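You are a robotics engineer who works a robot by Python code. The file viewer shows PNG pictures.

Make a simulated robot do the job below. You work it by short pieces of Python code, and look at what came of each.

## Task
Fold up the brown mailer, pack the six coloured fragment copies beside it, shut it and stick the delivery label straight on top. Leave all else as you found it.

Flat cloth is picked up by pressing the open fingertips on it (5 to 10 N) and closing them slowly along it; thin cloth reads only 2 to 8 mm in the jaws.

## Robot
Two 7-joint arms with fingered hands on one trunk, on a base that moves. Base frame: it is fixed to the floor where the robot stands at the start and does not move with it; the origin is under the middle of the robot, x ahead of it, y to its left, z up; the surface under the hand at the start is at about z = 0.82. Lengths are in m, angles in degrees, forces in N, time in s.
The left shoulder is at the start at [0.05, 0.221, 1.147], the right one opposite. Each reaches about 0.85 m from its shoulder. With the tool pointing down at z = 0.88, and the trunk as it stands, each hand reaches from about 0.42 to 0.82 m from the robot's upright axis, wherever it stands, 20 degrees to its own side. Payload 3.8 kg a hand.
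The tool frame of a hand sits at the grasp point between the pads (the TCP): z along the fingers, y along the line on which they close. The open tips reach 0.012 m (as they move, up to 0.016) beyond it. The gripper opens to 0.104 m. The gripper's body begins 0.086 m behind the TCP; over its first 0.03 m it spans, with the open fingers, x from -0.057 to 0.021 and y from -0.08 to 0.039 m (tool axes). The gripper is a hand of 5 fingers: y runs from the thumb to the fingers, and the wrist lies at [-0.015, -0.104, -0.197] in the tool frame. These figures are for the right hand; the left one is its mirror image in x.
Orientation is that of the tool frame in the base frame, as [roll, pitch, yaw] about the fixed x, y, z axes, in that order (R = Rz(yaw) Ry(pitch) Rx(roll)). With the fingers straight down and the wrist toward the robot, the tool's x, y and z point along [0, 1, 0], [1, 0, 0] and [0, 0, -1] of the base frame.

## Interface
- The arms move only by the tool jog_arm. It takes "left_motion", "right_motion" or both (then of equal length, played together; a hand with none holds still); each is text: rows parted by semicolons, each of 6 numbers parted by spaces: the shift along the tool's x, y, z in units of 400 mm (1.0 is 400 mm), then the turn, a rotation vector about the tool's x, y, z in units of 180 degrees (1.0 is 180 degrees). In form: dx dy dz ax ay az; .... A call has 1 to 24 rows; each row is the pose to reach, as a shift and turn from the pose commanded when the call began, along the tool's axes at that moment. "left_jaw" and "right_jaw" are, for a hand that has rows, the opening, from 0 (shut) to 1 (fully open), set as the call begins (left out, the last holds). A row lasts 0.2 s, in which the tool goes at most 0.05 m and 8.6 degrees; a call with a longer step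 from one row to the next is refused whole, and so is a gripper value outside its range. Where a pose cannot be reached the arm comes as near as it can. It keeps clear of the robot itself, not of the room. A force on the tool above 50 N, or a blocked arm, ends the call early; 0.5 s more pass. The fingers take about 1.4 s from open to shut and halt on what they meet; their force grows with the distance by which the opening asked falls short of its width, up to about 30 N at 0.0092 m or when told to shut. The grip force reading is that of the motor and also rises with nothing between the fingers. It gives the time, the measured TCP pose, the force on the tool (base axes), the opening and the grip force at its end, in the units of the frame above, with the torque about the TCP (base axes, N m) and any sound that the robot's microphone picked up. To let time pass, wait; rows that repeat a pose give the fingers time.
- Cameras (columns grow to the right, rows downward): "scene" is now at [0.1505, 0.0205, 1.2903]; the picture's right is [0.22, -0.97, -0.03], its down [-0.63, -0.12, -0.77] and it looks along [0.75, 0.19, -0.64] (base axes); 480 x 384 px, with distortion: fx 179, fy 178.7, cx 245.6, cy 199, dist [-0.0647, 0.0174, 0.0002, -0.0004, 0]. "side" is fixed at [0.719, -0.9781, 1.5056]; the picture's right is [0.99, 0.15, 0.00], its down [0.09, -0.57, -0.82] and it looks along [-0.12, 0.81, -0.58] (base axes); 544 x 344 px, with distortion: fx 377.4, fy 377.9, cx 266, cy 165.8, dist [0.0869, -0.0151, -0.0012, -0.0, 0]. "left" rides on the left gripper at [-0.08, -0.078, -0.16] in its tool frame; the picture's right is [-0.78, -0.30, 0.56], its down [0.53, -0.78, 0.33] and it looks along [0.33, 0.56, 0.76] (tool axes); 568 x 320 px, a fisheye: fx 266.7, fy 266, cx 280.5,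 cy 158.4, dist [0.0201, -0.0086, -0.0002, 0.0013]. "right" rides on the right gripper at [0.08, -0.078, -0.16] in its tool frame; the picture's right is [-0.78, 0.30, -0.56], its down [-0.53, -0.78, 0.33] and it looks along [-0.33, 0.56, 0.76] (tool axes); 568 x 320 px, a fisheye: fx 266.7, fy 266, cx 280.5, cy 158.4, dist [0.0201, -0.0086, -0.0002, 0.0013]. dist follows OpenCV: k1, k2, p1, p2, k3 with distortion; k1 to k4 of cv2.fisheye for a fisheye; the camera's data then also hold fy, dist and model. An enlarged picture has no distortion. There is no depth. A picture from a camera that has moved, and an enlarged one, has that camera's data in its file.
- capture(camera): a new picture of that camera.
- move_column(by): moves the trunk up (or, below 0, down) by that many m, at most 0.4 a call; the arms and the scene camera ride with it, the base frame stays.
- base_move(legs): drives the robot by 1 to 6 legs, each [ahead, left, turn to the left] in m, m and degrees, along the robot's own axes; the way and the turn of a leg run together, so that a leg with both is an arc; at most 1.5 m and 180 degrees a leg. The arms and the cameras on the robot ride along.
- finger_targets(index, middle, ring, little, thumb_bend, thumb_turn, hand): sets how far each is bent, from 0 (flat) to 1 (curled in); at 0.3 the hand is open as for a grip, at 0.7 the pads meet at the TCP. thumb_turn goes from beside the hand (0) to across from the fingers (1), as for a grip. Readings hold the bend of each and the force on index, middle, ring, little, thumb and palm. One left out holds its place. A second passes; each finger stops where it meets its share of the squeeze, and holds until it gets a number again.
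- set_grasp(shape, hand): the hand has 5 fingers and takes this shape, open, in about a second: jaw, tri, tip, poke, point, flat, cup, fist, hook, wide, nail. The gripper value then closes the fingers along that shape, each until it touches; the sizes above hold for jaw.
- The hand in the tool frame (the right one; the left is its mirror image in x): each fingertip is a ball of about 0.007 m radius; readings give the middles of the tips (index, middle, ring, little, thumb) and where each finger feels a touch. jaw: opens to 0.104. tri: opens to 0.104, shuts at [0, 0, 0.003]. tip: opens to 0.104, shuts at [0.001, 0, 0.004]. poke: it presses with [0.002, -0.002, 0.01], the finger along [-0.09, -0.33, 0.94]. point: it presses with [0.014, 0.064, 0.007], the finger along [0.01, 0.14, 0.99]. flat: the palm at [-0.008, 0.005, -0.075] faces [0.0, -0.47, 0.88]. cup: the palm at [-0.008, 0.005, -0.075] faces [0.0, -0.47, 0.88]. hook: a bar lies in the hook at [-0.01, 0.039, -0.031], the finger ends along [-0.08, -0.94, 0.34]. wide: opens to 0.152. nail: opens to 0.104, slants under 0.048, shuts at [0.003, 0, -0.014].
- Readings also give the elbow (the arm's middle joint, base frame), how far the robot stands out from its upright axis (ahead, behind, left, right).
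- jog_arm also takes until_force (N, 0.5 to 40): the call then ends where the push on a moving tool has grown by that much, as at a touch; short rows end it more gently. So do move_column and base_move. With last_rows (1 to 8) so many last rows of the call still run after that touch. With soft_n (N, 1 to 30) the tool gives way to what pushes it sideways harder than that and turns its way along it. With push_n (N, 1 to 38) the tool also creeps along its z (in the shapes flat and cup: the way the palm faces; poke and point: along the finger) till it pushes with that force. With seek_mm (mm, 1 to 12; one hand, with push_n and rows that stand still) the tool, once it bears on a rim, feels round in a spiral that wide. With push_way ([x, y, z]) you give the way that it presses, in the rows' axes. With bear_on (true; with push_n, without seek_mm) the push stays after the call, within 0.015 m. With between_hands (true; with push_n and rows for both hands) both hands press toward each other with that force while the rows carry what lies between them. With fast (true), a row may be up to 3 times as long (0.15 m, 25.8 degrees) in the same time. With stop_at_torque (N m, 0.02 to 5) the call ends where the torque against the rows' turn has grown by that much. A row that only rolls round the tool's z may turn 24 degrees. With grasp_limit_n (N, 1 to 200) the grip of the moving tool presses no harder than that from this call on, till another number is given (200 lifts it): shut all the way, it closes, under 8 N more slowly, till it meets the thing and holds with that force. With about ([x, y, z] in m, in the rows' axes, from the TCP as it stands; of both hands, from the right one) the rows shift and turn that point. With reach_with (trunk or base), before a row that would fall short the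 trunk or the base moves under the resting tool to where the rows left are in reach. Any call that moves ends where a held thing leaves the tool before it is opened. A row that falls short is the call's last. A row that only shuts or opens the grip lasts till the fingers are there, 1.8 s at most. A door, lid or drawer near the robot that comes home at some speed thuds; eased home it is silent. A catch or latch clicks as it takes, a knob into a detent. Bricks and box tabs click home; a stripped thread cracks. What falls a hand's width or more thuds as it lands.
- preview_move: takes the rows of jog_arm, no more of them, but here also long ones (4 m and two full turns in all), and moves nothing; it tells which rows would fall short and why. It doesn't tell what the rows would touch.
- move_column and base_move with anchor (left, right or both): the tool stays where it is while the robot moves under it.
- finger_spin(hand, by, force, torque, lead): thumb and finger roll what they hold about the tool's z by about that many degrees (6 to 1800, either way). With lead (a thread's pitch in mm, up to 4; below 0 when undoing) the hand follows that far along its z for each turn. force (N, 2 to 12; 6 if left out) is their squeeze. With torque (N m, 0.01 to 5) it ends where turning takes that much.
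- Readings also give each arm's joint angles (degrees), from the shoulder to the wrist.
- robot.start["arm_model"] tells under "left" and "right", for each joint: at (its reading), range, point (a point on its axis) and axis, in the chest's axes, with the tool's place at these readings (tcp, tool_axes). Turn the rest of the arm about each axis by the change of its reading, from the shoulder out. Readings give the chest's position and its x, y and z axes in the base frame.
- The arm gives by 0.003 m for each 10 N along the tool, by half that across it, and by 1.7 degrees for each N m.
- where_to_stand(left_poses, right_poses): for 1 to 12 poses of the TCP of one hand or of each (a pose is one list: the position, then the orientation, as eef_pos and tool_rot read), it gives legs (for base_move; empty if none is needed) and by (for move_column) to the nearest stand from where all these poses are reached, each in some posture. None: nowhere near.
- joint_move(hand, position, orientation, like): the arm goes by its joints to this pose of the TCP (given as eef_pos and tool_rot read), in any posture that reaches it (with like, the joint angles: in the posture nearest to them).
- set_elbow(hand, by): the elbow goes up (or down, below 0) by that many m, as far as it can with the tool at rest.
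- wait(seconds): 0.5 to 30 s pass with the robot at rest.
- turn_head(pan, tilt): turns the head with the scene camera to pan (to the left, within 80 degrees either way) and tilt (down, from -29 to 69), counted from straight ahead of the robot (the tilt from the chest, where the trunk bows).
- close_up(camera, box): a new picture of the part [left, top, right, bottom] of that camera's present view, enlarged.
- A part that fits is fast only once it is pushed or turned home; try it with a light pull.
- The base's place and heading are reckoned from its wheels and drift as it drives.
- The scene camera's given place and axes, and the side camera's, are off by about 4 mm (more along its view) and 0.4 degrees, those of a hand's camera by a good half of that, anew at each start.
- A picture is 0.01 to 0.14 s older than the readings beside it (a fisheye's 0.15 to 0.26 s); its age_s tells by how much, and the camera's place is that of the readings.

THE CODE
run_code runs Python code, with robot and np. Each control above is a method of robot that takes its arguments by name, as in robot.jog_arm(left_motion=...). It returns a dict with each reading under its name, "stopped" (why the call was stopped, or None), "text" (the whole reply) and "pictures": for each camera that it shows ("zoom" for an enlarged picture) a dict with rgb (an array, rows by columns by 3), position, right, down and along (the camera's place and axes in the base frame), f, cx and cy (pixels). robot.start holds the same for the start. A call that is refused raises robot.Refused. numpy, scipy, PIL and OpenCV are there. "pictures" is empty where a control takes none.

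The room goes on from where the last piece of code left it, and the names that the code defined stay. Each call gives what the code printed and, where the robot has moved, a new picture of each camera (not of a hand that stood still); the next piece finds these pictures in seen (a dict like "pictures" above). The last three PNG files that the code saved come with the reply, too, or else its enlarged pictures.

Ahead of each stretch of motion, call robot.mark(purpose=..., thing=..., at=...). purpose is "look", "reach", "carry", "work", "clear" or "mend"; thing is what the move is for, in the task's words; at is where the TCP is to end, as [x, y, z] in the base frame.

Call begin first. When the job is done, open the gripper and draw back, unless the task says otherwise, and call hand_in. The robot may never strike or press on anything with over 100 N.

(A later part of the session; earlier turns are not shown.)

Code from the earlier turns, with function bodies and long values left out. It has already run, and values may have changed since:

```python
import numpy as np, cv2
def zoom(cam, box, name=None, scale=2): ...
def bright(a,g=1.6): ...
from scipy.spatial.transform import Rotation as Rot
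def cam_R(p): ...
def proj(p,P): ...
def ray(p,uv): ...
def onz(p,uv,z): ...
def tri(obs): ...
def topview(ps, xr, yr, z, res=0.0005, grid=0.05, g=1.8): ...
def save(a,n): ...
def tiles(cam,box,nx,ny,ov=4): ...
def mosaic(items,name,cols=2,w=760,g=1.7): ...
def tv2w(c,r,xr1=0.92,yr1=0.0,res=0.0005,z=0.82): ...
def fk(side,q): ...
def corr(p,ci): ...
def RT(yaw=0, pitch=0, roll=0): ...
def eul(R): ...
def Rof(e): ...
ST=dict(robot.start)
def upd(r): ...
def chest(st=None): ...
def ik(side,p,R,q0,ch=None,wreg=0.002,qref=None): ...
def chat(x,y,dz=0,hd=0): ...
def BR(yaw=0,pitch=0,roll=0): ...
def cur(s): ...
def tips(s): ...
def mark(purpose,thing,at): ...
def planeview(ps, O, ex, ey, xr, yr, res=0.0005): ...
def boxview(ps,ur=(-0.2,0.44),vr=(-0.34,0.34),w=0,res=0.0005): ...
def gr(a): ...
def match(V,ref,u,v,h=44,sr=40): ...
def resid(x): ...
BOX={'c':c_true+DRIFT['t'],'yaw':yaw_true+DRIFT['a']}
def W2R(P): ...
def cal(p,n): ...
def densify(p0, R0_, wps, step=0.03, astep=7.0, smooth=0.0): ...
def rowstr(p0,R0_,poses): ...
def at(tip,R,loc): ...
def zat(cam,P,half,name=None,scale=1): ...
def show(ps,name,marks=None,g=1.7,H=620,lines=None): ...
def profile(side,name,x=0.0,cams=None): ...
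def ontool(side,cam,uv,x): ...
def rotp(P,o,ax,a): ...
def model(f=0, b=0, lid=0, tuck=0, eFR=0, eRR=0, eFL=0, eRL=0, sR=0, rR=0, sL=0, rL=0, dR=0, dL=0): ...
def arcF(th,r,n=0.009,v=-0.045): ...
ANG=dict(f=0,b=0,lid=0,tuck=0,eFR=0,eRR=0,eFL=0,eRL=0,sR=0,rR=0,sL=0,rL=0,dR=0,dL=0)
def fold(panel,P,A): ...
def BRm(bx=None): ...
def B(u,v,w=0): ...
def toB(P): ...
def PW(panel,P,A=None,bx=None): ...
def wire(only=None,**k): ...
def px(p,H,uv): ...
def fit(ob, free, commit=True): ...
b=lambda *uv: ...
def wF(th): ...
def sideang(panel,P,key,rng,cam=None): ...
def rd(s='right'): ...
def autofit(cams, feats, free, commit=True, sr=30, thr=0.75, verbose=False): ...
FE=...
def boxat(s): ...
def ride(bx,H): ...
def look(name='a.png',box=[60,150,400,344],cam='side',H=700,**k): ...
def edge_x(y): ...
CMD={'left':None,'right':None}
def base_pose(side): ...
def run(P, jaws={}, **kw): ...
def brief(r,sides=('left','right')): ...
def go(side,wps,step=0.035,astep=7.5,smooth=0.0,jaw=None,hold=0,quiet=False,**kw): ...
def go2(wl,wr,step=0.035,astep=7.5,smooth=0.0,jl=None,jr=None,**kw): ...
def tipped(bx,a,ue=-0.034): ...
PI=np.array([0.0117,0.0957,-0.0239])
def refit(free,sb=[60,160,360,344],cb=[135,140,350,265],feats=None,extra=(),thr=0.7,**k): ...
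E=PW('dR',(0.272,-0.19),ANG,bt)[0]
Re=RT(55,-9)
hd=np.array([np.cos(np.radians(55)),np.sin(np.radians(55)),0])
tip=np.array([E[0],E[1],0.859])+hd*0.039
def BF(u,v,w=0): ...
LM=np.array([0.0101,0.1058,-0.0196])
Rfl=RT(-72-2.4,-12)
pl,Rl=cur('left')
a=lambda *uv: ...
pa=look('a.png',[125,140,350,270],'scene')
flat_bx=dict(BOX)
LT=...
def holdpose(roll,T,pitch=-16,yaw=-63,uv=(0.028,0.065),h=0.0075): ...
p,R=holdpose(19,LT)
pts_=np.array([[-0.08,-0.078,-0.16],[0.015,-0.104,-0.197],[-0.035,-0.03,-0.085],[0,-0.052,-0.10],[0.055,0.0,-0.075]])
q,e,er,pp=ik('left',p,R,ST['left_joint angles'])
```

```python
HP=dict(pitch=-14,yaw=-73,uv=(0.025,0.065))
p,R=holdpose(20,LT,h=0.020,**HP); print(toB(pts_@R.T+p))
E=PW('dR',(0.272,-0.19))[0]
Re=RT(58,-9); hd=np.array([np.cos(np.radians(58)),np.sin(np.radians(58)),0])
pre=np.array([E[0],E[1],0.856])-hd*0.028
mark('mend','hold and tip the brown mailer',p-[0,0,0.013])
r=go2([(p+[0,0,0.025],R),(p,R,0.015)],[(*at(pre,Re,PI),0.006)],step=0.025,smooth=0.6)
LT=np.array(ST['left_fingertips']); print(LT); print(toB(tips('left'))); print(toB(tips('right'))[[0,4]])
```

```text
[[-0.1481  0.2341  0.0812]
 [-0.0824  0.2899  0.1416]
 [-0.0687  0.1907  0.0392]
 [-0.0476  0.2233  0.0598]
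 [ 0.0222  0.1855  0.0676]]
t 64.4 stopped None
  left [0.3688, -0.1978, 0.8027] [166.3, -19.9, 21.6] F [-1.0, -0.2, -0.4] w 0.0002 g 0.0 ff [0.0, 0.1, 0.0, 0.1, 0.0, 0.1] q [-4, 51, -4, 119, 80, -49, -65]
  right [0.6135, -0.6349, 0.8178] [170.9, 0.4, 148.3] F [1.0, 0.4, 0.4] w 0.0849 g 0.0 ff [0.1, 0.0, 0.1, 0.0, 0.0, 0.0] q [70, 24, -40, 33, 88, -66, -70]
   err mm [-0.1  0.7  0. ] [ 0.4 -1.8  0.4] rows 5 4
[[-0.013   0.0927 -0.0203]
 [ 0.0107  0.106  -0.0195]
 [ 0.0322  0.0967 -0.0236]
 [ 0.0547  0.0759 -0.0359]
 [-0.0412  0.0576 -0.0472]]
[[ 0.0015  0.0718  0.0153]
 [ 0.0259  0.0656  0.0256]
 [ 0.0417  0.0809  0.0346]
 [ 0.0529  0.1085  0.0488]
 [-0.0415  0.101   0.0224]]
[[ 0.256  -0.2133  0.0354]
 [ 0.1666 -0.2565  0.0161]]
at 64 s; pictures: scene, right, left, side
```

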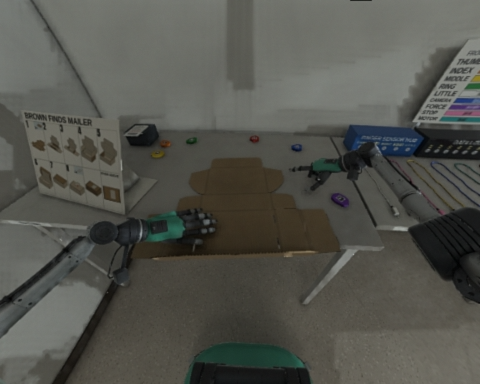

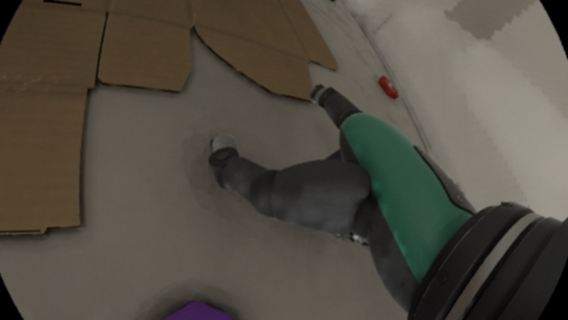

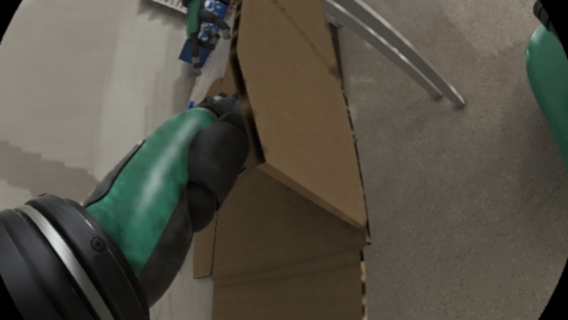

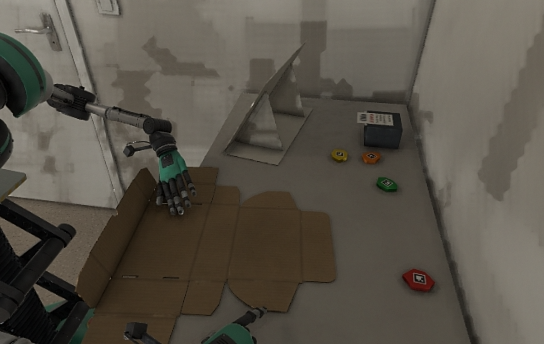

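```python
EAX=np.array([np.sin(np.radians(1.9)),np.cos(np.radians(1.9)),0.]); EP=np.array([edge_x(-0.28),-0.28,0.8202])
def turn(pose,o,ax,a):
    Q=Rot.from_rotvec(np.array(ax)*np.radians(a)).as_matrix(); return (o+Q@(pose[0]-o),Q@pose[1])
P0=cur('left'); it=tips('left')[0]
P1=turn(P0,it,-EAX,11); P1=(P1[0]+[0,0,-0.0075],P1[1]); print(toB(LT@P1[1].T+P1[0]))
P2=(P1[0]+[0,0,-0.004],P1[1])
seq=[turn(P2,EP,-EAX,a_) for a_ in (0,4,8,12)]
q,e,er,pp=ik('left',*seq[-1],ST['left_joint angles']); print(np.round(q),e,pp[3],pp[5])
mark('mend','tip the brown mailer to lift its lid off the table',seq[-1][0])
r=go('left',[(*P1,0.006)]+seq,step=0.01,astep=4)
BOX.update(tipped(flat_bx,11,-0.02))
ob=refit(['x','y','z','yaw','pitch','roll','b','lid'])
print(PW('dR',[(0.239,-0.19),(0.272,-0.19),(0.3,-0.19)])); print(toB(tips('left')))
pa=look('a.png')
```

```text
[[ 0.0015  0.0718  0.0078]
 [ 0.0235  0.0658  0.0226]
 [ 0.0374  0.0814  0.0341]
 [ 0.0457  0.1093  0.0497]
 [-0.042   0.101   0.006 ]]
[ -15.   38.    2.  117.   88.  -35. -101.] 6.131819611069124e-06 [-0.0897 -0.0073  0.9249] [ 0.2319 -0.0744  0.9035]
t 66.3 stopped None
  left [0.3796, -0.199, 0.7932] [154.1, -40.1, 27.8] F [-1.2, -1.5, 4.3] w 0.0002 g 0.0 ff [0.3, 0.1, 0.0, 0.0, 3.1, 0.1] q [-16, 41, 1, 118, 90, -33, -100]
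  > left_touch: [[-0.0143, 0.0919, -0.0169], -, -, -, [-0.047, 0.0587, -0.04]]
   err mm [-2.1 -0.8  0.4] rows 7
13 features
fit {'c': array([ 0.3781, -0.359 ,  0.8278]), 'yaw': 4.88, 'pitch': -17.3, 'roll': -1.97} {'b': -1.3, 'lid': 0.5} res [1.4 1.8 1.4 0.4 4.3 0.9 2.2 1.2 2.5 0.8 1.1 1.7 1.1]
[[ 0.6205 -0.5289  0.9024]
 [ 0.6521 -0.5263  0.9117]
 [ 0.6788 -0.524   0.9197]]
[[ 0.0014  0.0718  0.0066]
 [ 0.024   0.0659  0.0169]
 [ 0.0389  0.0814  0.027 ]
 [ 0.0486  0.1094  0.0426]
 [-0.0421  0.1023  0.0078]]
at 66 s; pictures: scene, left, side, a.png
```

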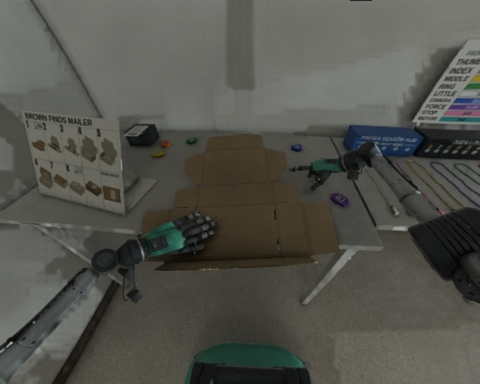

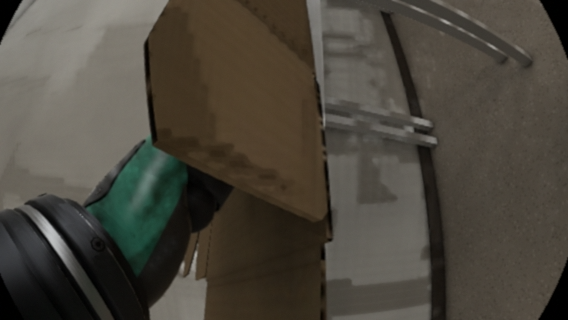

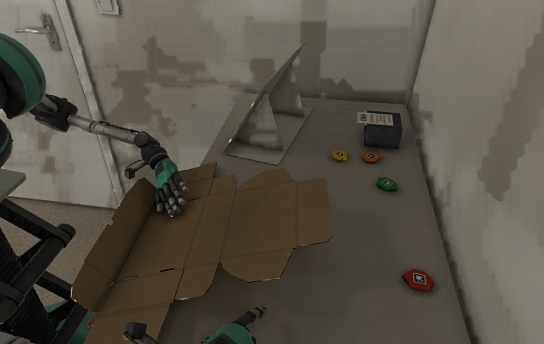

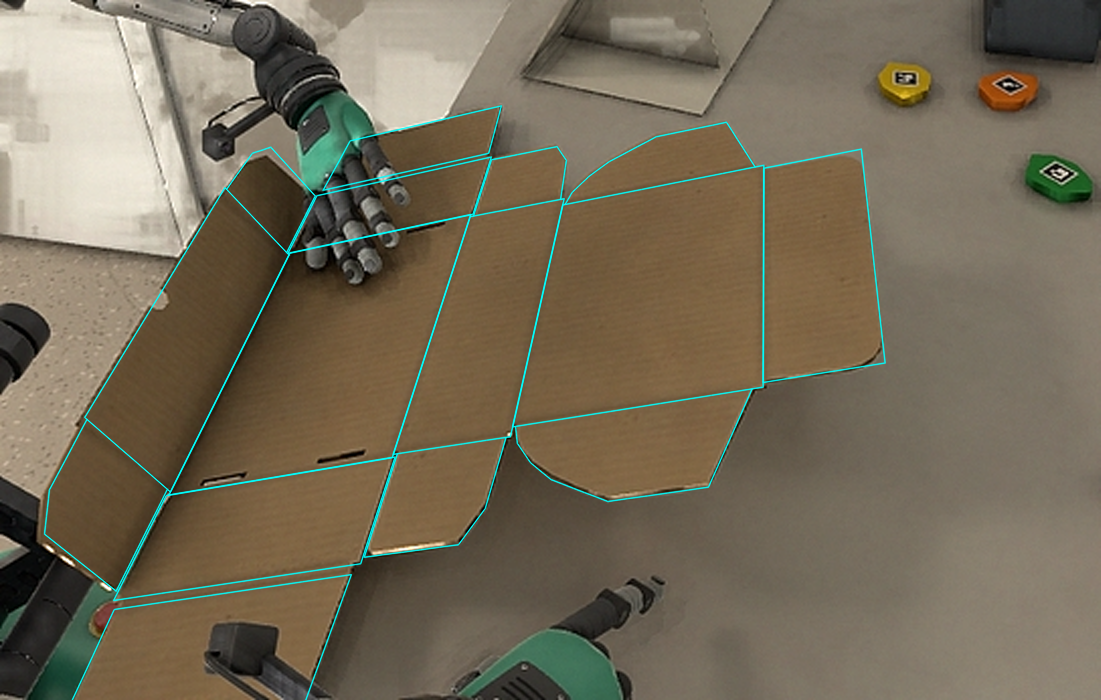

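```python
E=PW('dR',(0.262,-0.19))[0]; print(E)
Re=RT(50,-27); hd=np.array([np.cos(np.radians(50)),np.sin(np.radians(50)),0])
zt=E[2]-0.002-0.011-0.009-0.002
t1=np.array([E[0],E[1],zt])-hd*0.012; t2=np.array([E[0],E[1],zt])+hd*0.046
RTIP=np.array(ST['right_fingertips'])
for t in(t1,t2):
    p,R=at(t,Re,PI); q,e,er,pp=ik('right',p,R,ST['right_joint angles']); print(np.round(q),round(e,4),pp[5],'thumb',R@RTIP[4]+p,toB(R@RTIP[4]+p),'cam',toB(R@[0.08,-0.078,-0.16]+p),R@[0.08,-0.078,-0.16]+p)
```

```text
[ 0.6425 -0.5271  0.9089]
[ 49.  31. -29.  60.  95. -50. -65.] 0.0 [ 0.4901 -0.7503  0.9484] thumb [ 0.5501 -0.5655  0.8414] [ 0.1509 -0.2191 -0.0404] cam [ 0.0673 -0.3064  0.0727] [ 0.4433 -0.6583  0.9273]
[ 58.  21. -32.  46.  93. -48. -68.] 0.0 [ 0.5274 -0.7059  0.9484] thumb [ 0.5874 -0.5211  0.8414] [ 0.1899 -0.1777 -0.0511] cam [ 0.1063 -0.2649  0.062 ] [ 0.4806 -0.6138  0.9273]
at 66 s; pictures: none, as the robot has not moved
```

```python
mark('reach','lid of the brown mailer',at(t2,Re,PI)[0])
r=go('right',[at(t1,Re,PI),(*at(t2,Re,PI),0.02)],step=0.02,astep=6,smooth=0.6)
Pc=CMD['left']; it=tips('left')[0]
Pf=holdpose(-2,LT,h=0.0075-0.008,**HP)
mid=[turn(Pc,it,EAX,a_) for a_ in (12,24,34)]
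mid=[(m[0]+[0,0,-dz],m[1]) for m,dz in zip(mid,(0.002,0.003,0.003))]
for m in mid+[Pf]: print(np.round(((LT@m[1].T+m[0])-flat_bx['c'])[[0,1,2,4]]*1000).tolist())
mark('work','hold the floor of the brown mailer',Pf[0])
r=go('left',mid+[Pf],step=0.012,astep=6)
print(ST['right_finger forces'],ST['right_wrist_force'])
BOX.update(flat_bx); BOX['c']=flat_bx['c'].copy(); ANG.update(b=20,lid=8)
pa=look('a.png')
```

```text
t 68.2 stopped None
  right [0.6318, -0.5538, 0.8185] [153.0, -0.1, 139.9] F [0.8, 0.0, 0.9] w 0.0849 g 0.0 ff [0.0, 0.0, 0.0, 0.0, 0.1, 0.1] q [58, 22, -35, 47, 96, -47, -67]
  > left_touch: [-, -, -, -, [-0.0479, 0.058, -0.0393]]
   err mm [-1.4  2.6 -1.6] rows 7
[[-7.0, 72.0, 4.0], [15.0, 68.0, 18.0], [28.0, 84.0, 30.0], [-53.0, 97.0, 2.0]]
[[-9.0, 72.0, 2.0], [16.0, 68.0, 12.0], [31.0, 84.0, 21.0], [-54.0, 97.0, 10.0]]
[[-10.0, 72.0, 2.0], [16.0, 68.0, 7.0], [32.0, 84.0, 13.0], [-53.0, 97.0, 18.0]]
[[-7.0, 70.0, -0.0], [20.0, 67.0, 1.0], [36.0, 84.0, 2.0], [-48.0, 98.0, 18.0]]
t 70.3 stopped None
  left [0.3508, -0.2062, 0.7834] [164.3, 1.7, 21.4] F [-2.0, 4.0, 8.3] w 0.0961 g 0.0 ff [0.0, 3.3, 4.4, 0.3, 0.0, 0.0] q [6, 49, -10, 107, 93, -62, -60]
  > left_touch: [-, [0.0113, 0.1063, -0.0176], [0.0312, 0.0994, -0.0215], [0.0561, 0.0743, -0.031], -]
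  > right_touch: [[0.0162, 0.0624, -0.0641], -, -, -, -]
   err mm [-1.3 -1.2  4.3] rows 8
[1.8, 0.1, 0.1, 0.0, 0.0, 0.0] [0.8, -1.3, -1.3]
at 70 s; pictures: scene, right, left, side, a.png
```

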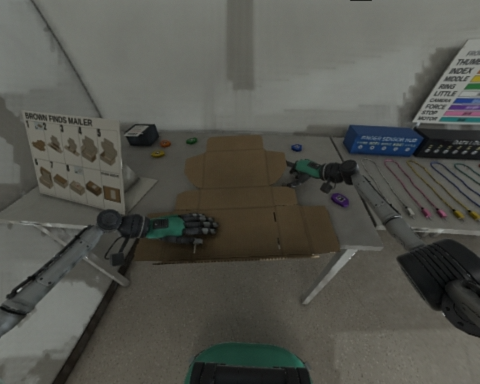

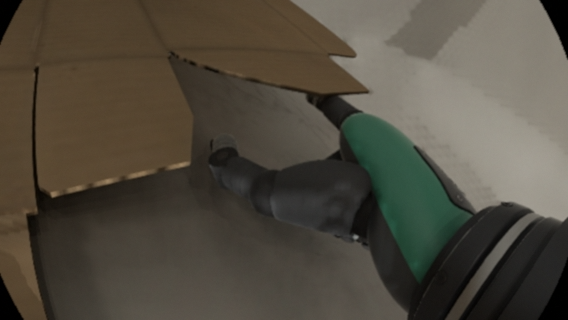

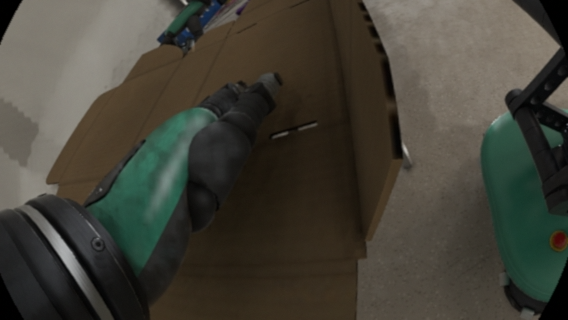

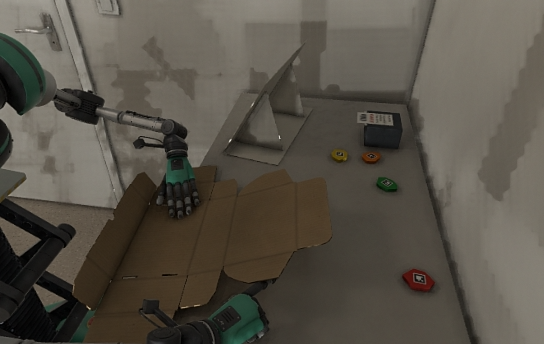

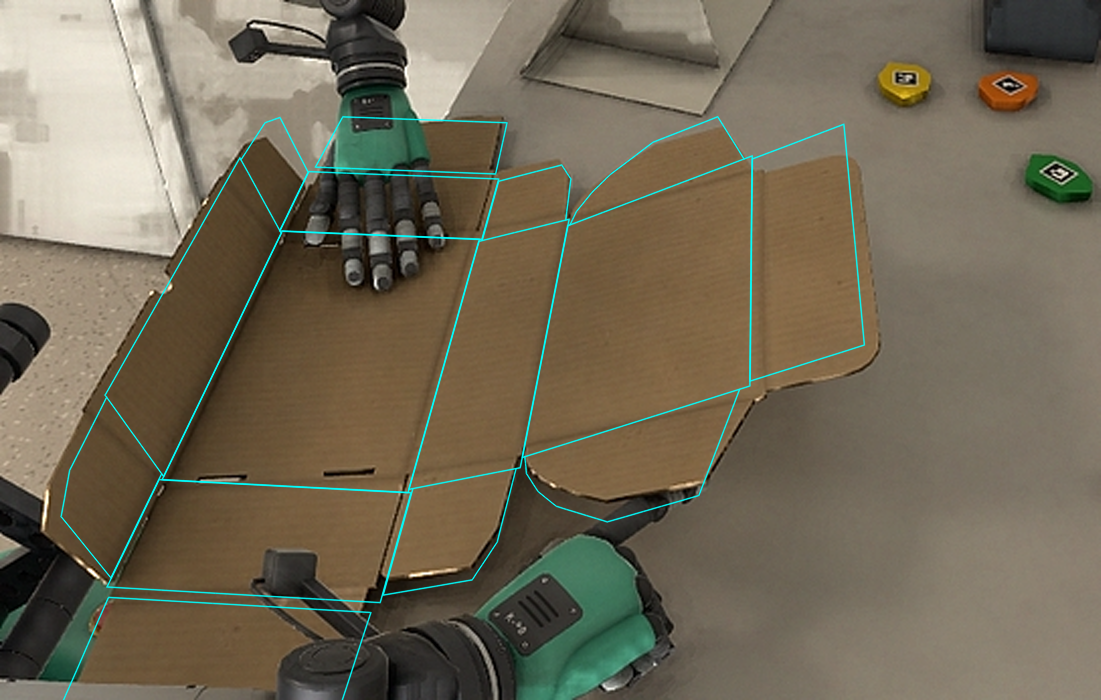

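```python
def bear(side,n,hold=2):
    b=base_pose(side); return go(side,[b],hold=hold,push_n=n,bear_on=True,push_way=[float(x) for x in b[1].T@np.array([0,0,-1.])])
r=bear('left',24,3)
print(ST['right_finger forces'],ST['right_wrist_force'],toB(tips('left')))
ANG.update(b=20,lid=5,dR=12); BOX['pitch']=-1
ob=refit(['x','y','z','yaw','pitch','roll','b','lid','dR'])
pa=look('a.png')
```

```text
t 71.6 stopped None
  left [0.3523, -0.2086, 0.7744] [162.8, 1.4, 21.3] F [-0.8, 1.1, 15.5] w 0.0 g 0.1 ff [2.1, 7.9, 5.6, 0.1, 0.0, 0.1] q [6, 48, -10, 105, 94, -61, -63]
  > left_mean force: [-1.4, 1.89, 12.65]
  > left_still pressing with: 24
  > left_touch: [[-0.0122, 0.0963, -0.021], [0.011, 0.1064, -0.0174], [0.0327, 0.0976, -0.0216], -, -]
  > right_mean force: [0.53, -0.33, -1.94]
  > right_touch: [[0.0193, 0.0695, -0.0621], -, -, -, -]
   err mm [ 0.2 -3.6 -4.7] rows 4
[2.3, 0.0, 0.0, 0.1, 0.0, 0.0] [0.2, -0.4, -1.8] [[-0.0004  0.0659  0.0066]
 [ 0.0244  0.0623  0.0059]
 [ 0.0427  0.078   0.0051]
 [ 0.0563  0.1097  0.0078]
 [-0.0416  0.1021  0.0143]]
16 features
fit {'c': array([ 0.3795, -0.3596,  0.8219]), 'yaw': 5.04, 'pitch': 0.46, 'roll': 0.06} {'b': 14.6, 'lid': 8.9, 'dR': 23.3} res [0.9 2.4 0.3 2.  0.5 1.2 0.5 0.8 2.2 0.2 1.2 1.3 1.9 1.1 2.  0.6]
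at 72 s; pictures: scene, left, side, a.png
```

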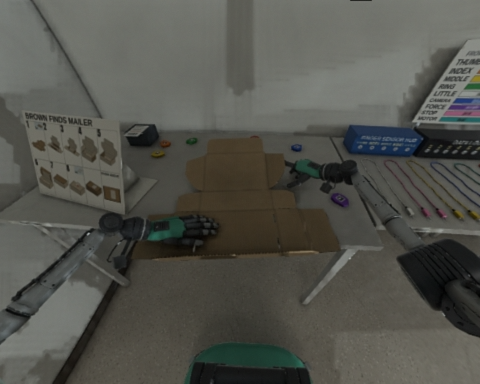

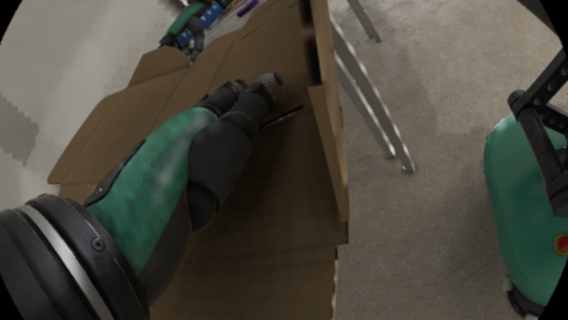

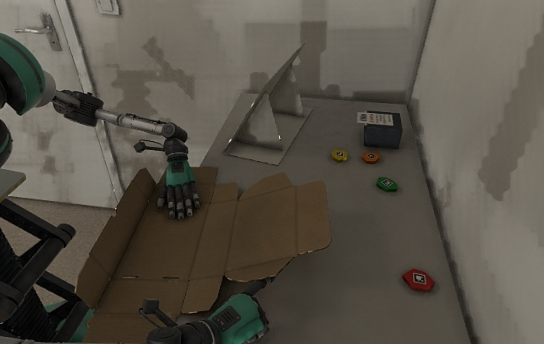

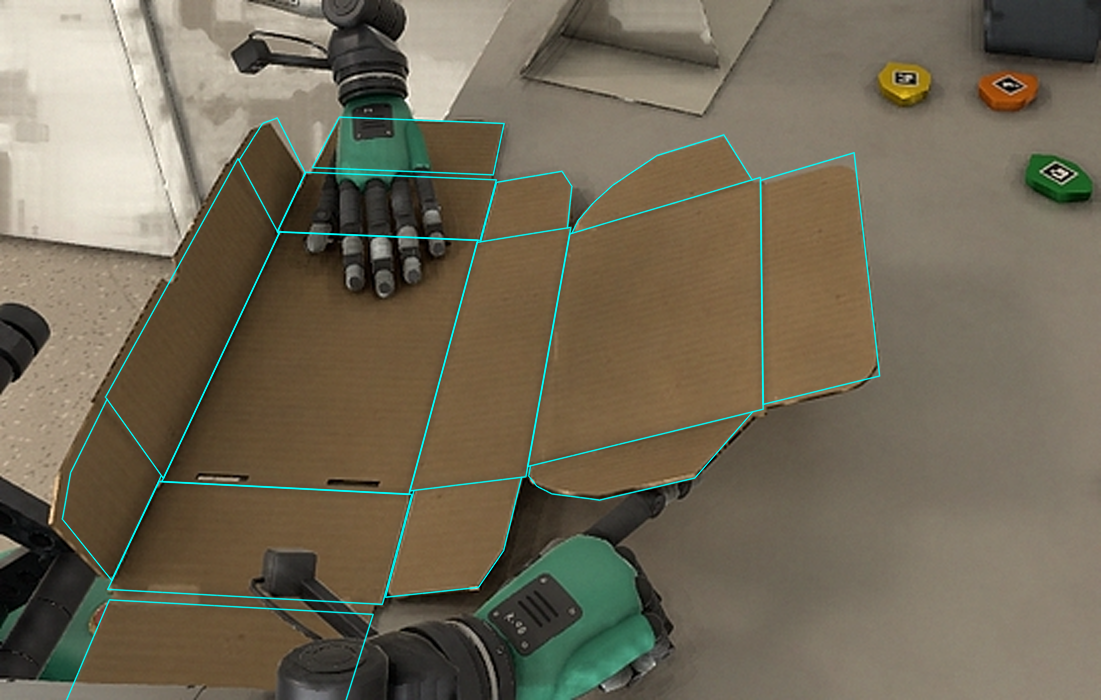

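```python
BOX.update(pitch=0,roll=0); BOX['c'][2]=0.8222
flat_bx=dict(BOX); flat_bx['c']=BOX['c'].copy()
def arcB(th,r,v,n=0.010):
    t=np.radians(th); return B(0.084+r*np.cos(t)+n*np.sin(t),v,r*np.sin(t)-n*np.cos(t))
print(toB(tips('right')[0]))
plan=[(23,0.185,-0.135,70,-27),(28,0.18,-0.115,82,-30),(40,0.17,-0.108,88,-30),(60,0.15,-0.108,90,-22),(80,0.12,-0.108,90,-12),(100,0.09,-0.108,90,0),(115,0.07,-0.108,90,8),(130,0.068,-0.108,90,14)]
W=[at(arcB(th,r_,v),BR(ya,pi),PI) for th,r_,v,ya,pi in plan]
print(robot.where_to_stand(right_poses=[list(map(float,p))+eul(R) for p,R in W],left_poses=[ST['left_eef_pos']+ST['left_tool_rot']])['text'])
for bx in(0.02,0.05):
    ch=chat(bx,-0.41); q=ST['right_joint angles']
    for w,pl_ in zip(W,plan):
        q,e,er,pp=ik('right',*w,q,ch); print(bx,pl_[0],np.round(q),round(e,4),pp[5],'thumb',toB(w[1]@RTIP[4]+w[0]))
    q,e,er,pp=ik('left',*cur('left'),ST['left_joint angles'],ch); print('left',np.round(q),e)
print(ST['stands out'])
```

```text
[ 0.2746 -0.1505  0.0636]
legs: [[0.15, -0.075, 0.0]]
by: -0.1
0.02 23 [ 54.  27. -34.  54. 104. -69. -81.] 0.0 [ 0.608  -0.7265  0.9488] thumb [ 0.1886 -0.1914  0.0196]
0.02 28 [ 68.  16. -35.  27. 106. -84. -97.] 0.0 [ 0.6495 -0.7134  0.9479] thumb [ 0.1916 -0.1823  0.0282]
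0.02 40 [ 66.  19. -36.  36. 106. -88. -93.] 0.0 [ 0.6493 -0.706   0.9738] thumb [ 0.172  -0.1808  0.0541]
0.02 60 [ 58.  31. -36.  67. 104. -86. -76.] 0.0 [ 0.6046 -0.6996  1.0328] thumb [ 0.1216 -0.1883  0.0882]
0.02 80 [ 53.  40. -37.  88. 100. -85. -64.] 0.0 [ 0.5502 -0.6857  1.0665] thumb [ 0.0686 -0.1935  0.0943]
0.02 100 [ 52.  45. -40. 100.  92. -86. -55.] 0.0 [ 0.5111 -0.6573  1.0859] thumb [ 0.0321 -0.1962  0.0865]
0.02 115 [ 54.  46. -44. 105.  86. -88. -50.] 0.0 [ 0.4941 -0.6327  1.0893] thumb [ 0.0174 -0.1959  0.0761]
0.02 130 [ 55.  46. -46. 109.  82. -91. -45.] 0.0 [ 0.4767 -0.6123  1.0973] thumb [ 0.0019 -0.1945  0.0761]
left [-23.  46.   9. 123.  92. -59. -65.] 6.269813915422821e-06
0.05 23 [ 48.  33. -34.  66. 105. -66. -77.] 0.0 [ 0.608  -0.7265  0.9488] thumb [ 0.1886 -0.1914  0.0196]
0.05 28 [ 57.  24. -35.  49. 108. -80. -88.] 0.0 [ 0.6495 -0.7134  0.9479] thumb [ 0.1916 -0.1823  0.0282]
0.05 40 [ 58.  26. -36.  54. 109. -84. -86.] 0.0 [ 0.6493 -0.706   0.9738] thumb [ 0.172  -0.1808  0.0541]
0.05 60 [ 53.  36. -36.  78. 107. -83. -73.] 0.0 [ 0.6046 -0.6996  1.0328] thumb [ 0.1216 -0.1883  0.0882]
0.05 80 [ 49.  45. -37.  96. 102. -82. -62.] 0.0 [ 0.5502 -0.6857  1.0665] thumb [ 0.0686 -0.1935  0.0943]
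0.05 100 [ 49.  50. -40. 108.  94. -83. -52.] 0.0 [ 0.5111 -0.6573  1.0859] thumb [ 0.0321 -0.1962  0.0865]
0.05 115 [ 51.  50. -43. 112.  87. -86. -47.] 0.0 [ 0.4941 -0.6327  1.0893] thumb [ 0.0174 -0.1959  0.0761]
0.05 130 [ 52.  51. -46. 116.  83. -89. -42.] 0.0 [ 0.4767 -0.6123  1.0973] thumb [ 0.0019 -0.1945  0.0761]
left [-30.  42.  14. 127.  90. -61. -67.] 7.570244545423755e-06
[0.754, 0.357, 0.511, 0.387]
at 72 s; pictures: scene, side
```

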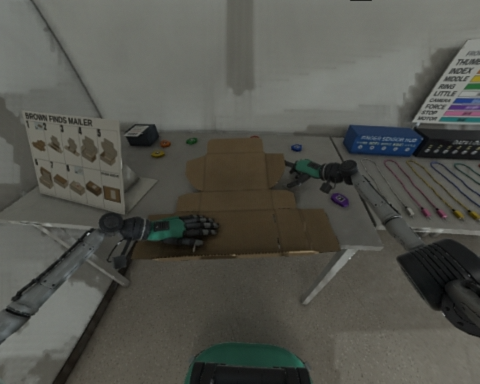

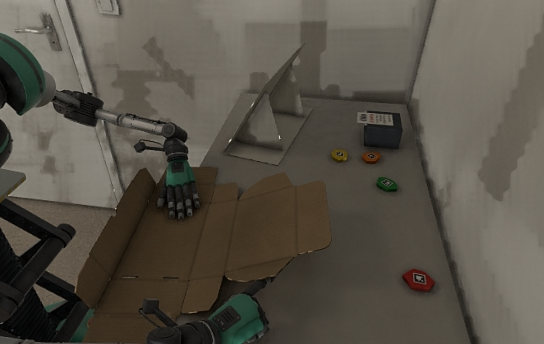

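```python
mark('reach','rear wall of the brown mailer',cur('right')[0])
r=upd(robot.base_move(legs=[[0.11,0,0]],anchor='both')); brief(r); print(r['robot x, y, heading'],r['chest position'])
CMD['left']=CMD['right']=None
cs=[cal(p,'scene') for p in tiles('scene',[100,150,390,320],4,3)]
ob=autofit([cs],FE,['x','y','yaw','b','lid','dR'],thr=0.7)
bx_s=dict(BOX); bx_s['c']=BOX['c'].copy()
sdt=[cal(p,'side') for p in tiles('side',[60,160,360,344],3,2)]
ob2=autofit([sdt],FE,['x','y','yaw'],thr=0.7,commit=False)
pa=look('a.png',[100,140,390,330],'scene')
```

```text
t 75.1 stopped None
  left [0.353, -0.2114, 0.7745] [161.6, 1.2, 21.7] F [-0.1, 0.5, 25.0] w 0.0 g 0.0 ff [7.8, 11.5, 5.7, 0.0, 0.0, 0.1] q [-28, 51, 10, 124, 96, -53, -67]
  right [0.6325, -0.5553, 0.8205] [153.2, -0.3, 139.9] F [1.0, -0.6, -0.7] w 0.0785 g 0.6 ff [1.8, 0.0, 0.1, 0.0, 0.0, 0.1] q [38, 42, -36, 87, 91, -37, -46]
  > left_still pressing with: 24
  > left_touch: [[-0.0114, 0.0947, -0.0192], [0.0114, 0.1048, -0.0151], [0.0327, 0.0965, -0.0191], -, -]
  > right_touch: [[0.0187, 0.0742, -0.0485], -, -, -, -]
[0.0344, -0.4096, 0.2] [0.0419, -0.4116, 1.1523]
10 features
fit {'c': array([ 0.3813, -0.36  ,  0.8222]), 'yaw': 5.71, 'pitch': 0.0, 'roll': 0.0} {'b': 6.3, 'lid': 12.7, 'dR': 31.6} res [0.5 1.3 1.5 1.2 1.  1.1 1.1 1.4 2.6 1. ]
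8 features
fit {'c': array([ 0.3815, -0.3606,  0.8222]), 'yaw': 5.82, 'pitch': 0.0, 'roll': 0.0} {} res [1.7 2.6 0.7 3.3 2.6 3.1 4.  4.9]
at 75 s; pictures: scene, right, left, side, a.png
```

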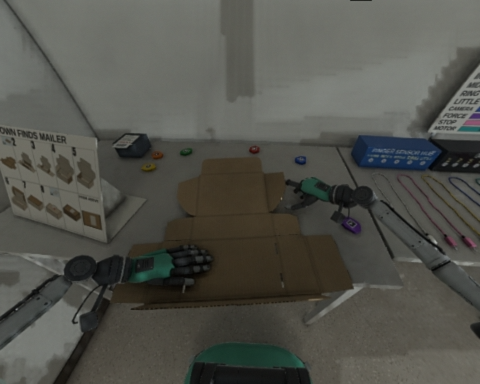

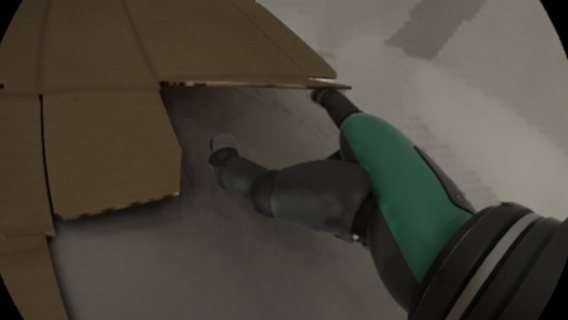

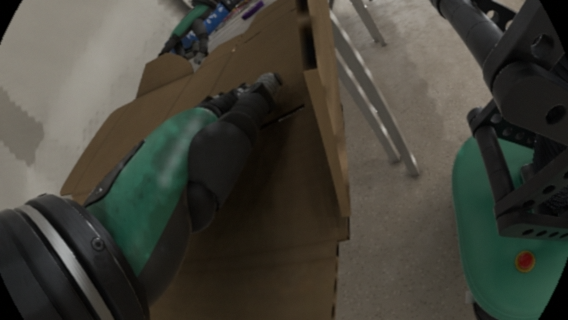

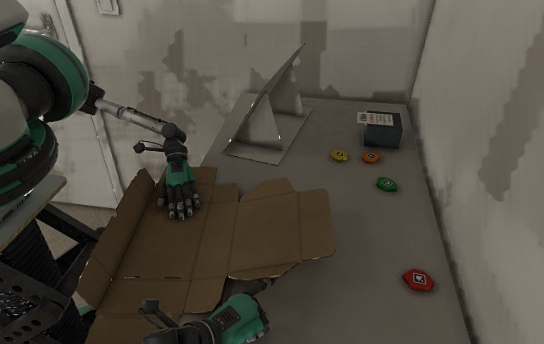

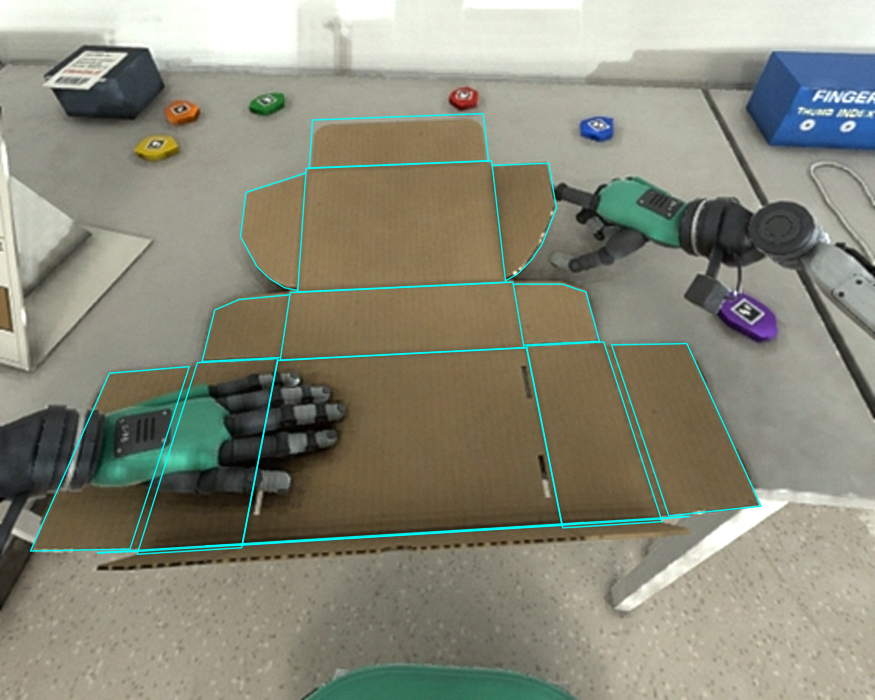

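```python
pb=pa
pa=cal(zoom('side',[60,150,400,344]),'side'); show([pa],'a.png',H=900)
```

```text
at 75 s; pictures: a.png
```

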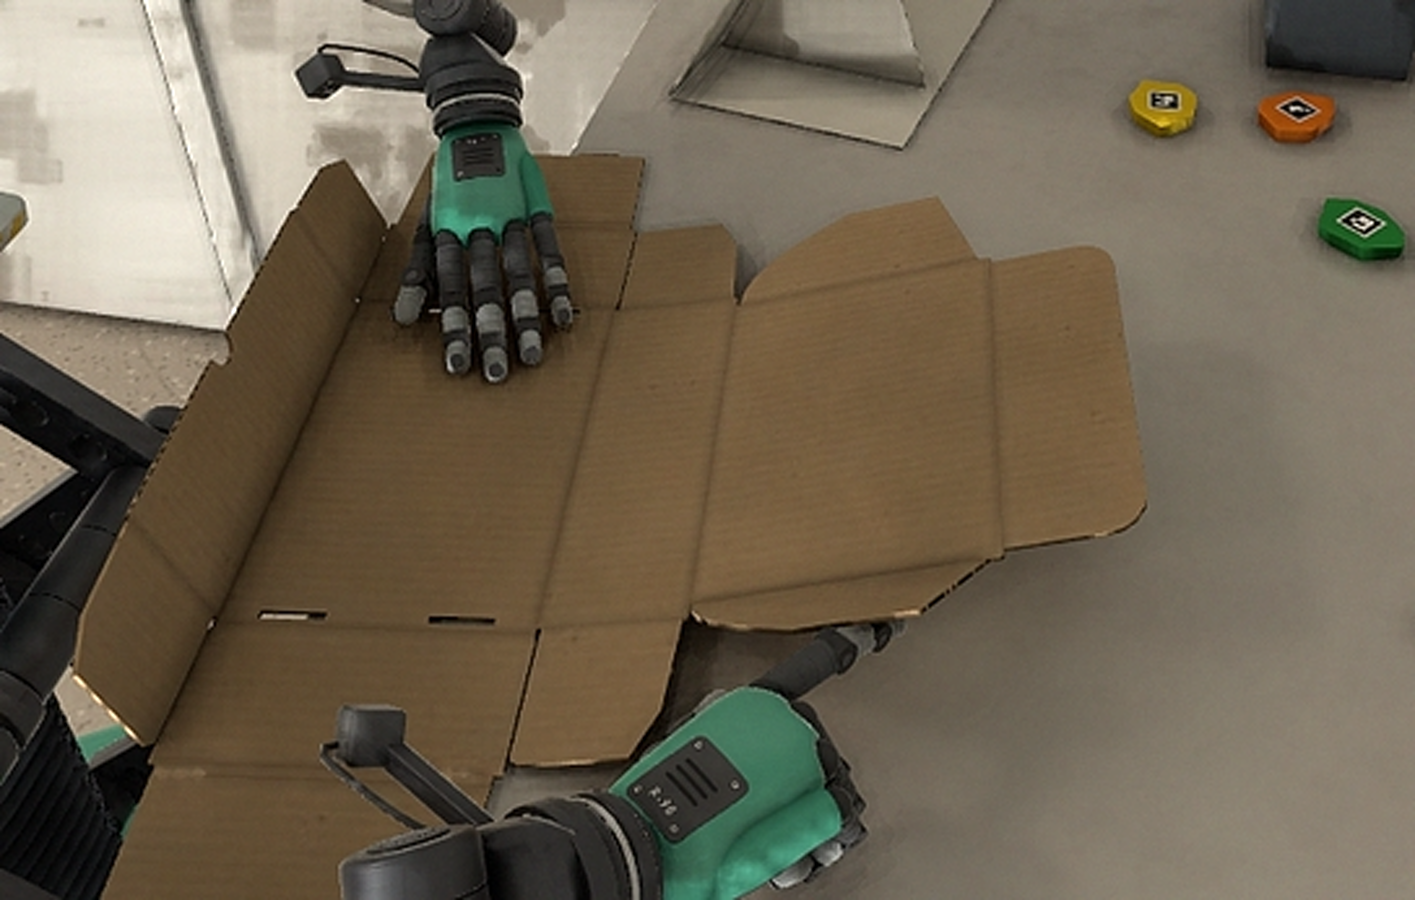

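```python
a=lambda *uv:(pa,px(pa,900,uv)); b=lambda *uv:(pb,px(pb,700,uv))
fit([(*a(293,615),'base',(-0.045,-0.1228)),(*a(462,620),'base',(0.045,-0.1228)),(*a(645,157),'iL',(0.079,0.297)),(*a(920,612),'dR',(0.3,-0.19)),(*a(1002,556),'lid',(0.332,-0.118)),(*a(937,197),'dL',(0.3,0.19)),(*a(990,258),'lid',(0.332,0.118)),
(*a(632,758),'eRR',(0.148,-0.2065)),(*a(723,225),'eRL',(0.148,0.2065)),(*a(345,160),'eFL',(-0.148,0.2065)),(*a(73,675),'eFR',(-0.148,-0.2065)),(*a(290,211),'front',(-0.165,0.1263)),(*a(127,515),'front',(-0.165,-0.1263)),
(*b(548,163),'dR',(0.3,-0.19)),(*b(98,567),'eFL',(-0.148,0.2065)),(*b(689,531),'eFR',(-0.148,-0.2065)),(*b(760,505),'iR',(-0.079,-0.297)),(*b(687,344),'iR',(0.079,-0.297)),(*b(31,550),'iL',(-0.079,0.297))],['x','y','yaw','b','lid','dR','f','eFL','eFR','dL'])
print(toB(tips('right')[0]), fold('dR',[(0.27,-0.19),(0.27,-0.118)],ANG))
```

```text
fit {'c': array([ 0.3818, -0.3601,  0.8222]), 'yaw': 5.79, 'pitch': 0.0, 'roll': 0.0} {'b': 8.1, 'lid': 8.3, 'dR': 32.7, 'f': 69.6, 'eFL': -0.9, 'eFR': -1.6, 'dL': 1.0} res [0.8 0.7 0.3 1.6 0.2 1.3 0.5 1.6 0.6 2.7 1.2 1.4 1.5 2.1 2.2 2.3 0.6 1.9 0.4]
[ 0.2708 -0.1568  0.0574] [[ 0.2539 -0.1786  0.0783]
 [ 0.2649 -0.118   0.041 ]]
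at 75 s; pictures: none, as the robot has not moved
```

```python
flat_bx=dict(BOX); flat_bx['c']=BOX['c'].copy()
W=[(*at(B(0.267,-0.138,0.056),BR(60,-26),PI),0.01),(*at(B(0.261,-0.116,0.058),BR(77,-26),PI),0.012),at(arcB(27,0.18,-0.103),BR(87,-28),PI)]
W+=[at(arcB(th,r_,-0.103),BR(90,pi),PI) for th,r_,pi in[(35,0.174,-30),(44,0.166,-30),(53,0.157,-27),(62,0.147,-22)]]
mark('work','rear wall of the brown mailer',at(arcB(130,0.068,-0.105),BR(90,14),PI)[0])
r=go('right',W,step=0.02,astep=7,smooth=0.5)
print(ST['left_wrist_force'],toB(tips('right'))[[0,4]])
ANG.update(b=55,lid=10,dR=15)
pa=look('a.png',[60,110,400,344])
```

```text
t 77.0 stopped None
  right [0.6512, -0.5115, 0.8316] [151.9, 0.3, -177.7] F [1.1, 0.4, -2.4] w 0.0925 g 1.5 ff [2.0, 0.1, 0.1, 0.0, 0.0, 0.0] q [74, 10, -33, 12, 99, -89, -104]
  > left_still pressing with: 24
  > left_touch: [[-0.012, 0.0948, -0.0195], [0.0114, 0.1059, -0.0174], [0.0331, 0.0966, -0.0207], -, -]
  > right_touch: [[0.013, 0.0915, -0.045], -, -, -, -]
  > right hand out of reach, approached as far as the arm can: row 7 (row 7: the arm is stretched; short by 0.005 m and 2.0 degrees)
   err mm [ 78.3  13.  -57.7] rows 12
[1.6, 0.5, 23.1] [[ 0.2517 -0.1027  0.0864]
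 [ 0.1948 -0.1771  0.0303]]
at 77 s; pictures: scene, right, left, side, a.png
```

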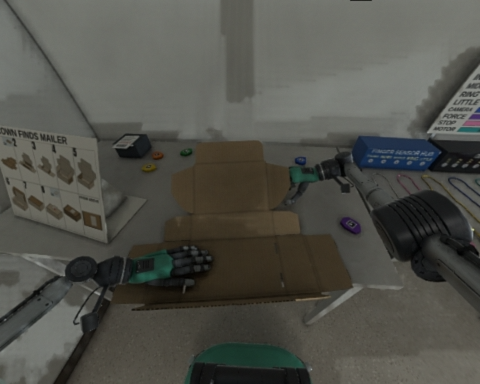

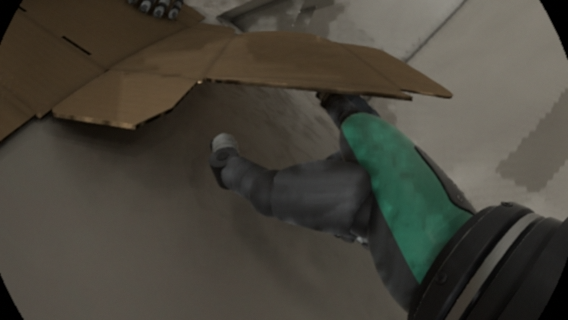

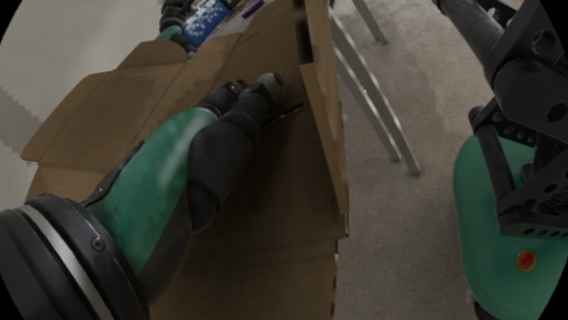

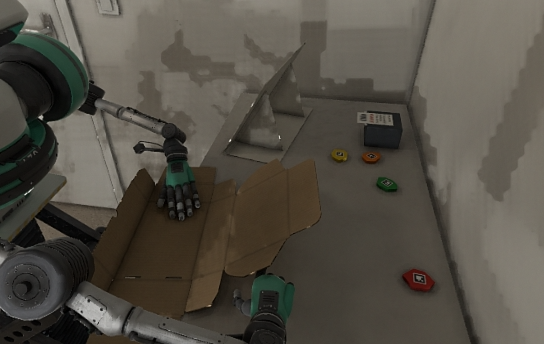

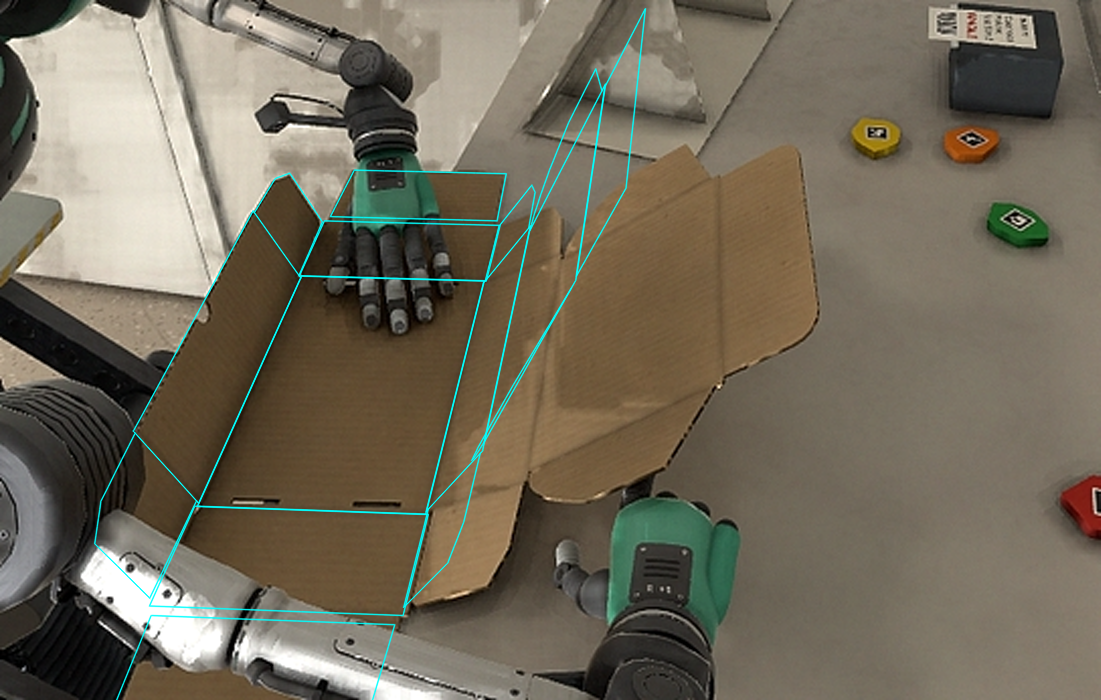

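```python
CMD['right']=None
def check(side,wps,step=0.03,astep=7.5,smooth=0.0,every=1,show_=True):
    poses=densify(*base_pose(side),wps,step,astep,smooth); q=ST[side+'_joint angles']; worst=0; out=[]
    for i,(p,R) in enumerate(poses):
        q,e,er,pp=ik(side,p,R,q); out.append((q,e,er,pp))
    Q=np.array([o[0] for o in out])
    if show_: print(side,len(poses),'rows; max err',round(max(o[1] for o in out),4),round(max(o[2] for o in out),1),'qmin',np.round(Q.min(0)),'qmax',np.round(Q.max(0)))
    sel=poses if len(poses)<=24 else [poses[int(i)] for i in np.linspace(0,len(poses)-1,24)]
    try:
        t=robot.preview_move(**{side+'_motion':rowstr(*base_pose(side),sel)})['text']; print('  preview:',t[:400].replace('\n',' | '))
    except robot.Refused as e_: print('refused',e_)
    return out
W=[at(arcB(th,r_,-0.103),BR(ya,pi),PI) for th,r_,ya,pi in[(36,0.176,81,-28),(45,0.166,82,-28),(54,0.156,85,-26),(63,0.145,88,-22),(72,0.132,90,-17),(82,0.117,90,-11)]]
o=check('right',W,0.02)
```

```text
right 8 rows; max err 0.0 0.0 qmin [ 49.  20. -32.  46.  96. -87. -87.] qmax [ 60.  38. -29.  91. 101. -81. -62.]
  preview: every row is in reach | right fingertips at the last pose, as now bent (base frame): [[0.505, -0.446, 0.946], [0.534, -0.559, 0.939], [0.549, -0.561, 0.944], [0.565, -0.561, 0.948], [0.465, -0.541, 0.915]]
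at 77 s; pictures: scene, left, side
```

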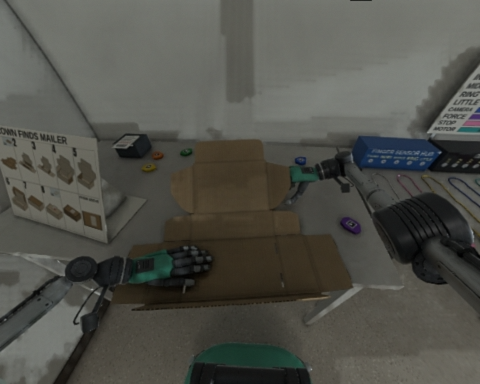

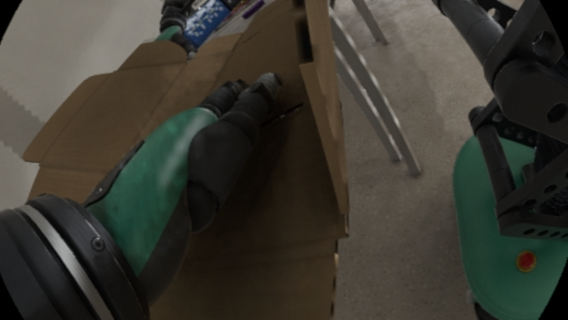

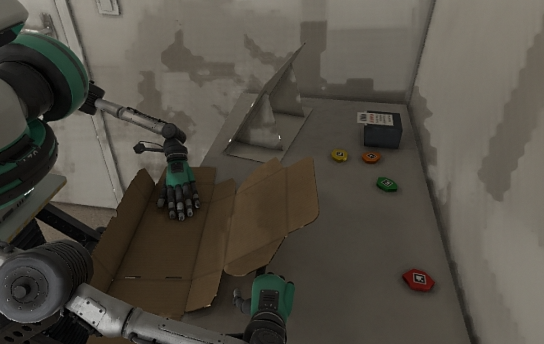

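```python
r=go('right',W,step=0.02,astep=7,smooth=0.5)
print(ST['left_wrist_force'],toB(tips('right'))[[0,4]])
ANG.update(b=80,lid=5,dR=5)
pa=look('a.png',[60,60,400,344])
pb=look('b.png',[110,110,400,330],'scene')
```

```text
t 79.7 stopped None
  right [0.5207, -0.5408, 0.8943] [168.7, -0.5, -174.3] F [1.7, -0.5, -1.9] w 0.0921 g 0.8 ff [1.9, 0.0, 0.0, 0.0, 0.1, 0.0] q [48, 38, -32, 91, 96, -88, -62]
  > left_still pressing with: 24
  > left_touch: [[-0.0126, 0.0945, -0.0194], [0.0109, 0.1051, -0.0161], [0.0333, 0.0956, -0.0191], -, -]
  > right_touch: [[0.0101, 0.0862, -0.0385], -, -, -, -]
   err mm [-1.8 -1.6 -0.6] rows 8
[0.3, 0.1, 25.1] [[ 0.1192 -0.1016  0.1197]
 [ 0.0624 -0.1902  0.0937]]
at 80 s; pictures: scene, right, side, a.png, b.png
```

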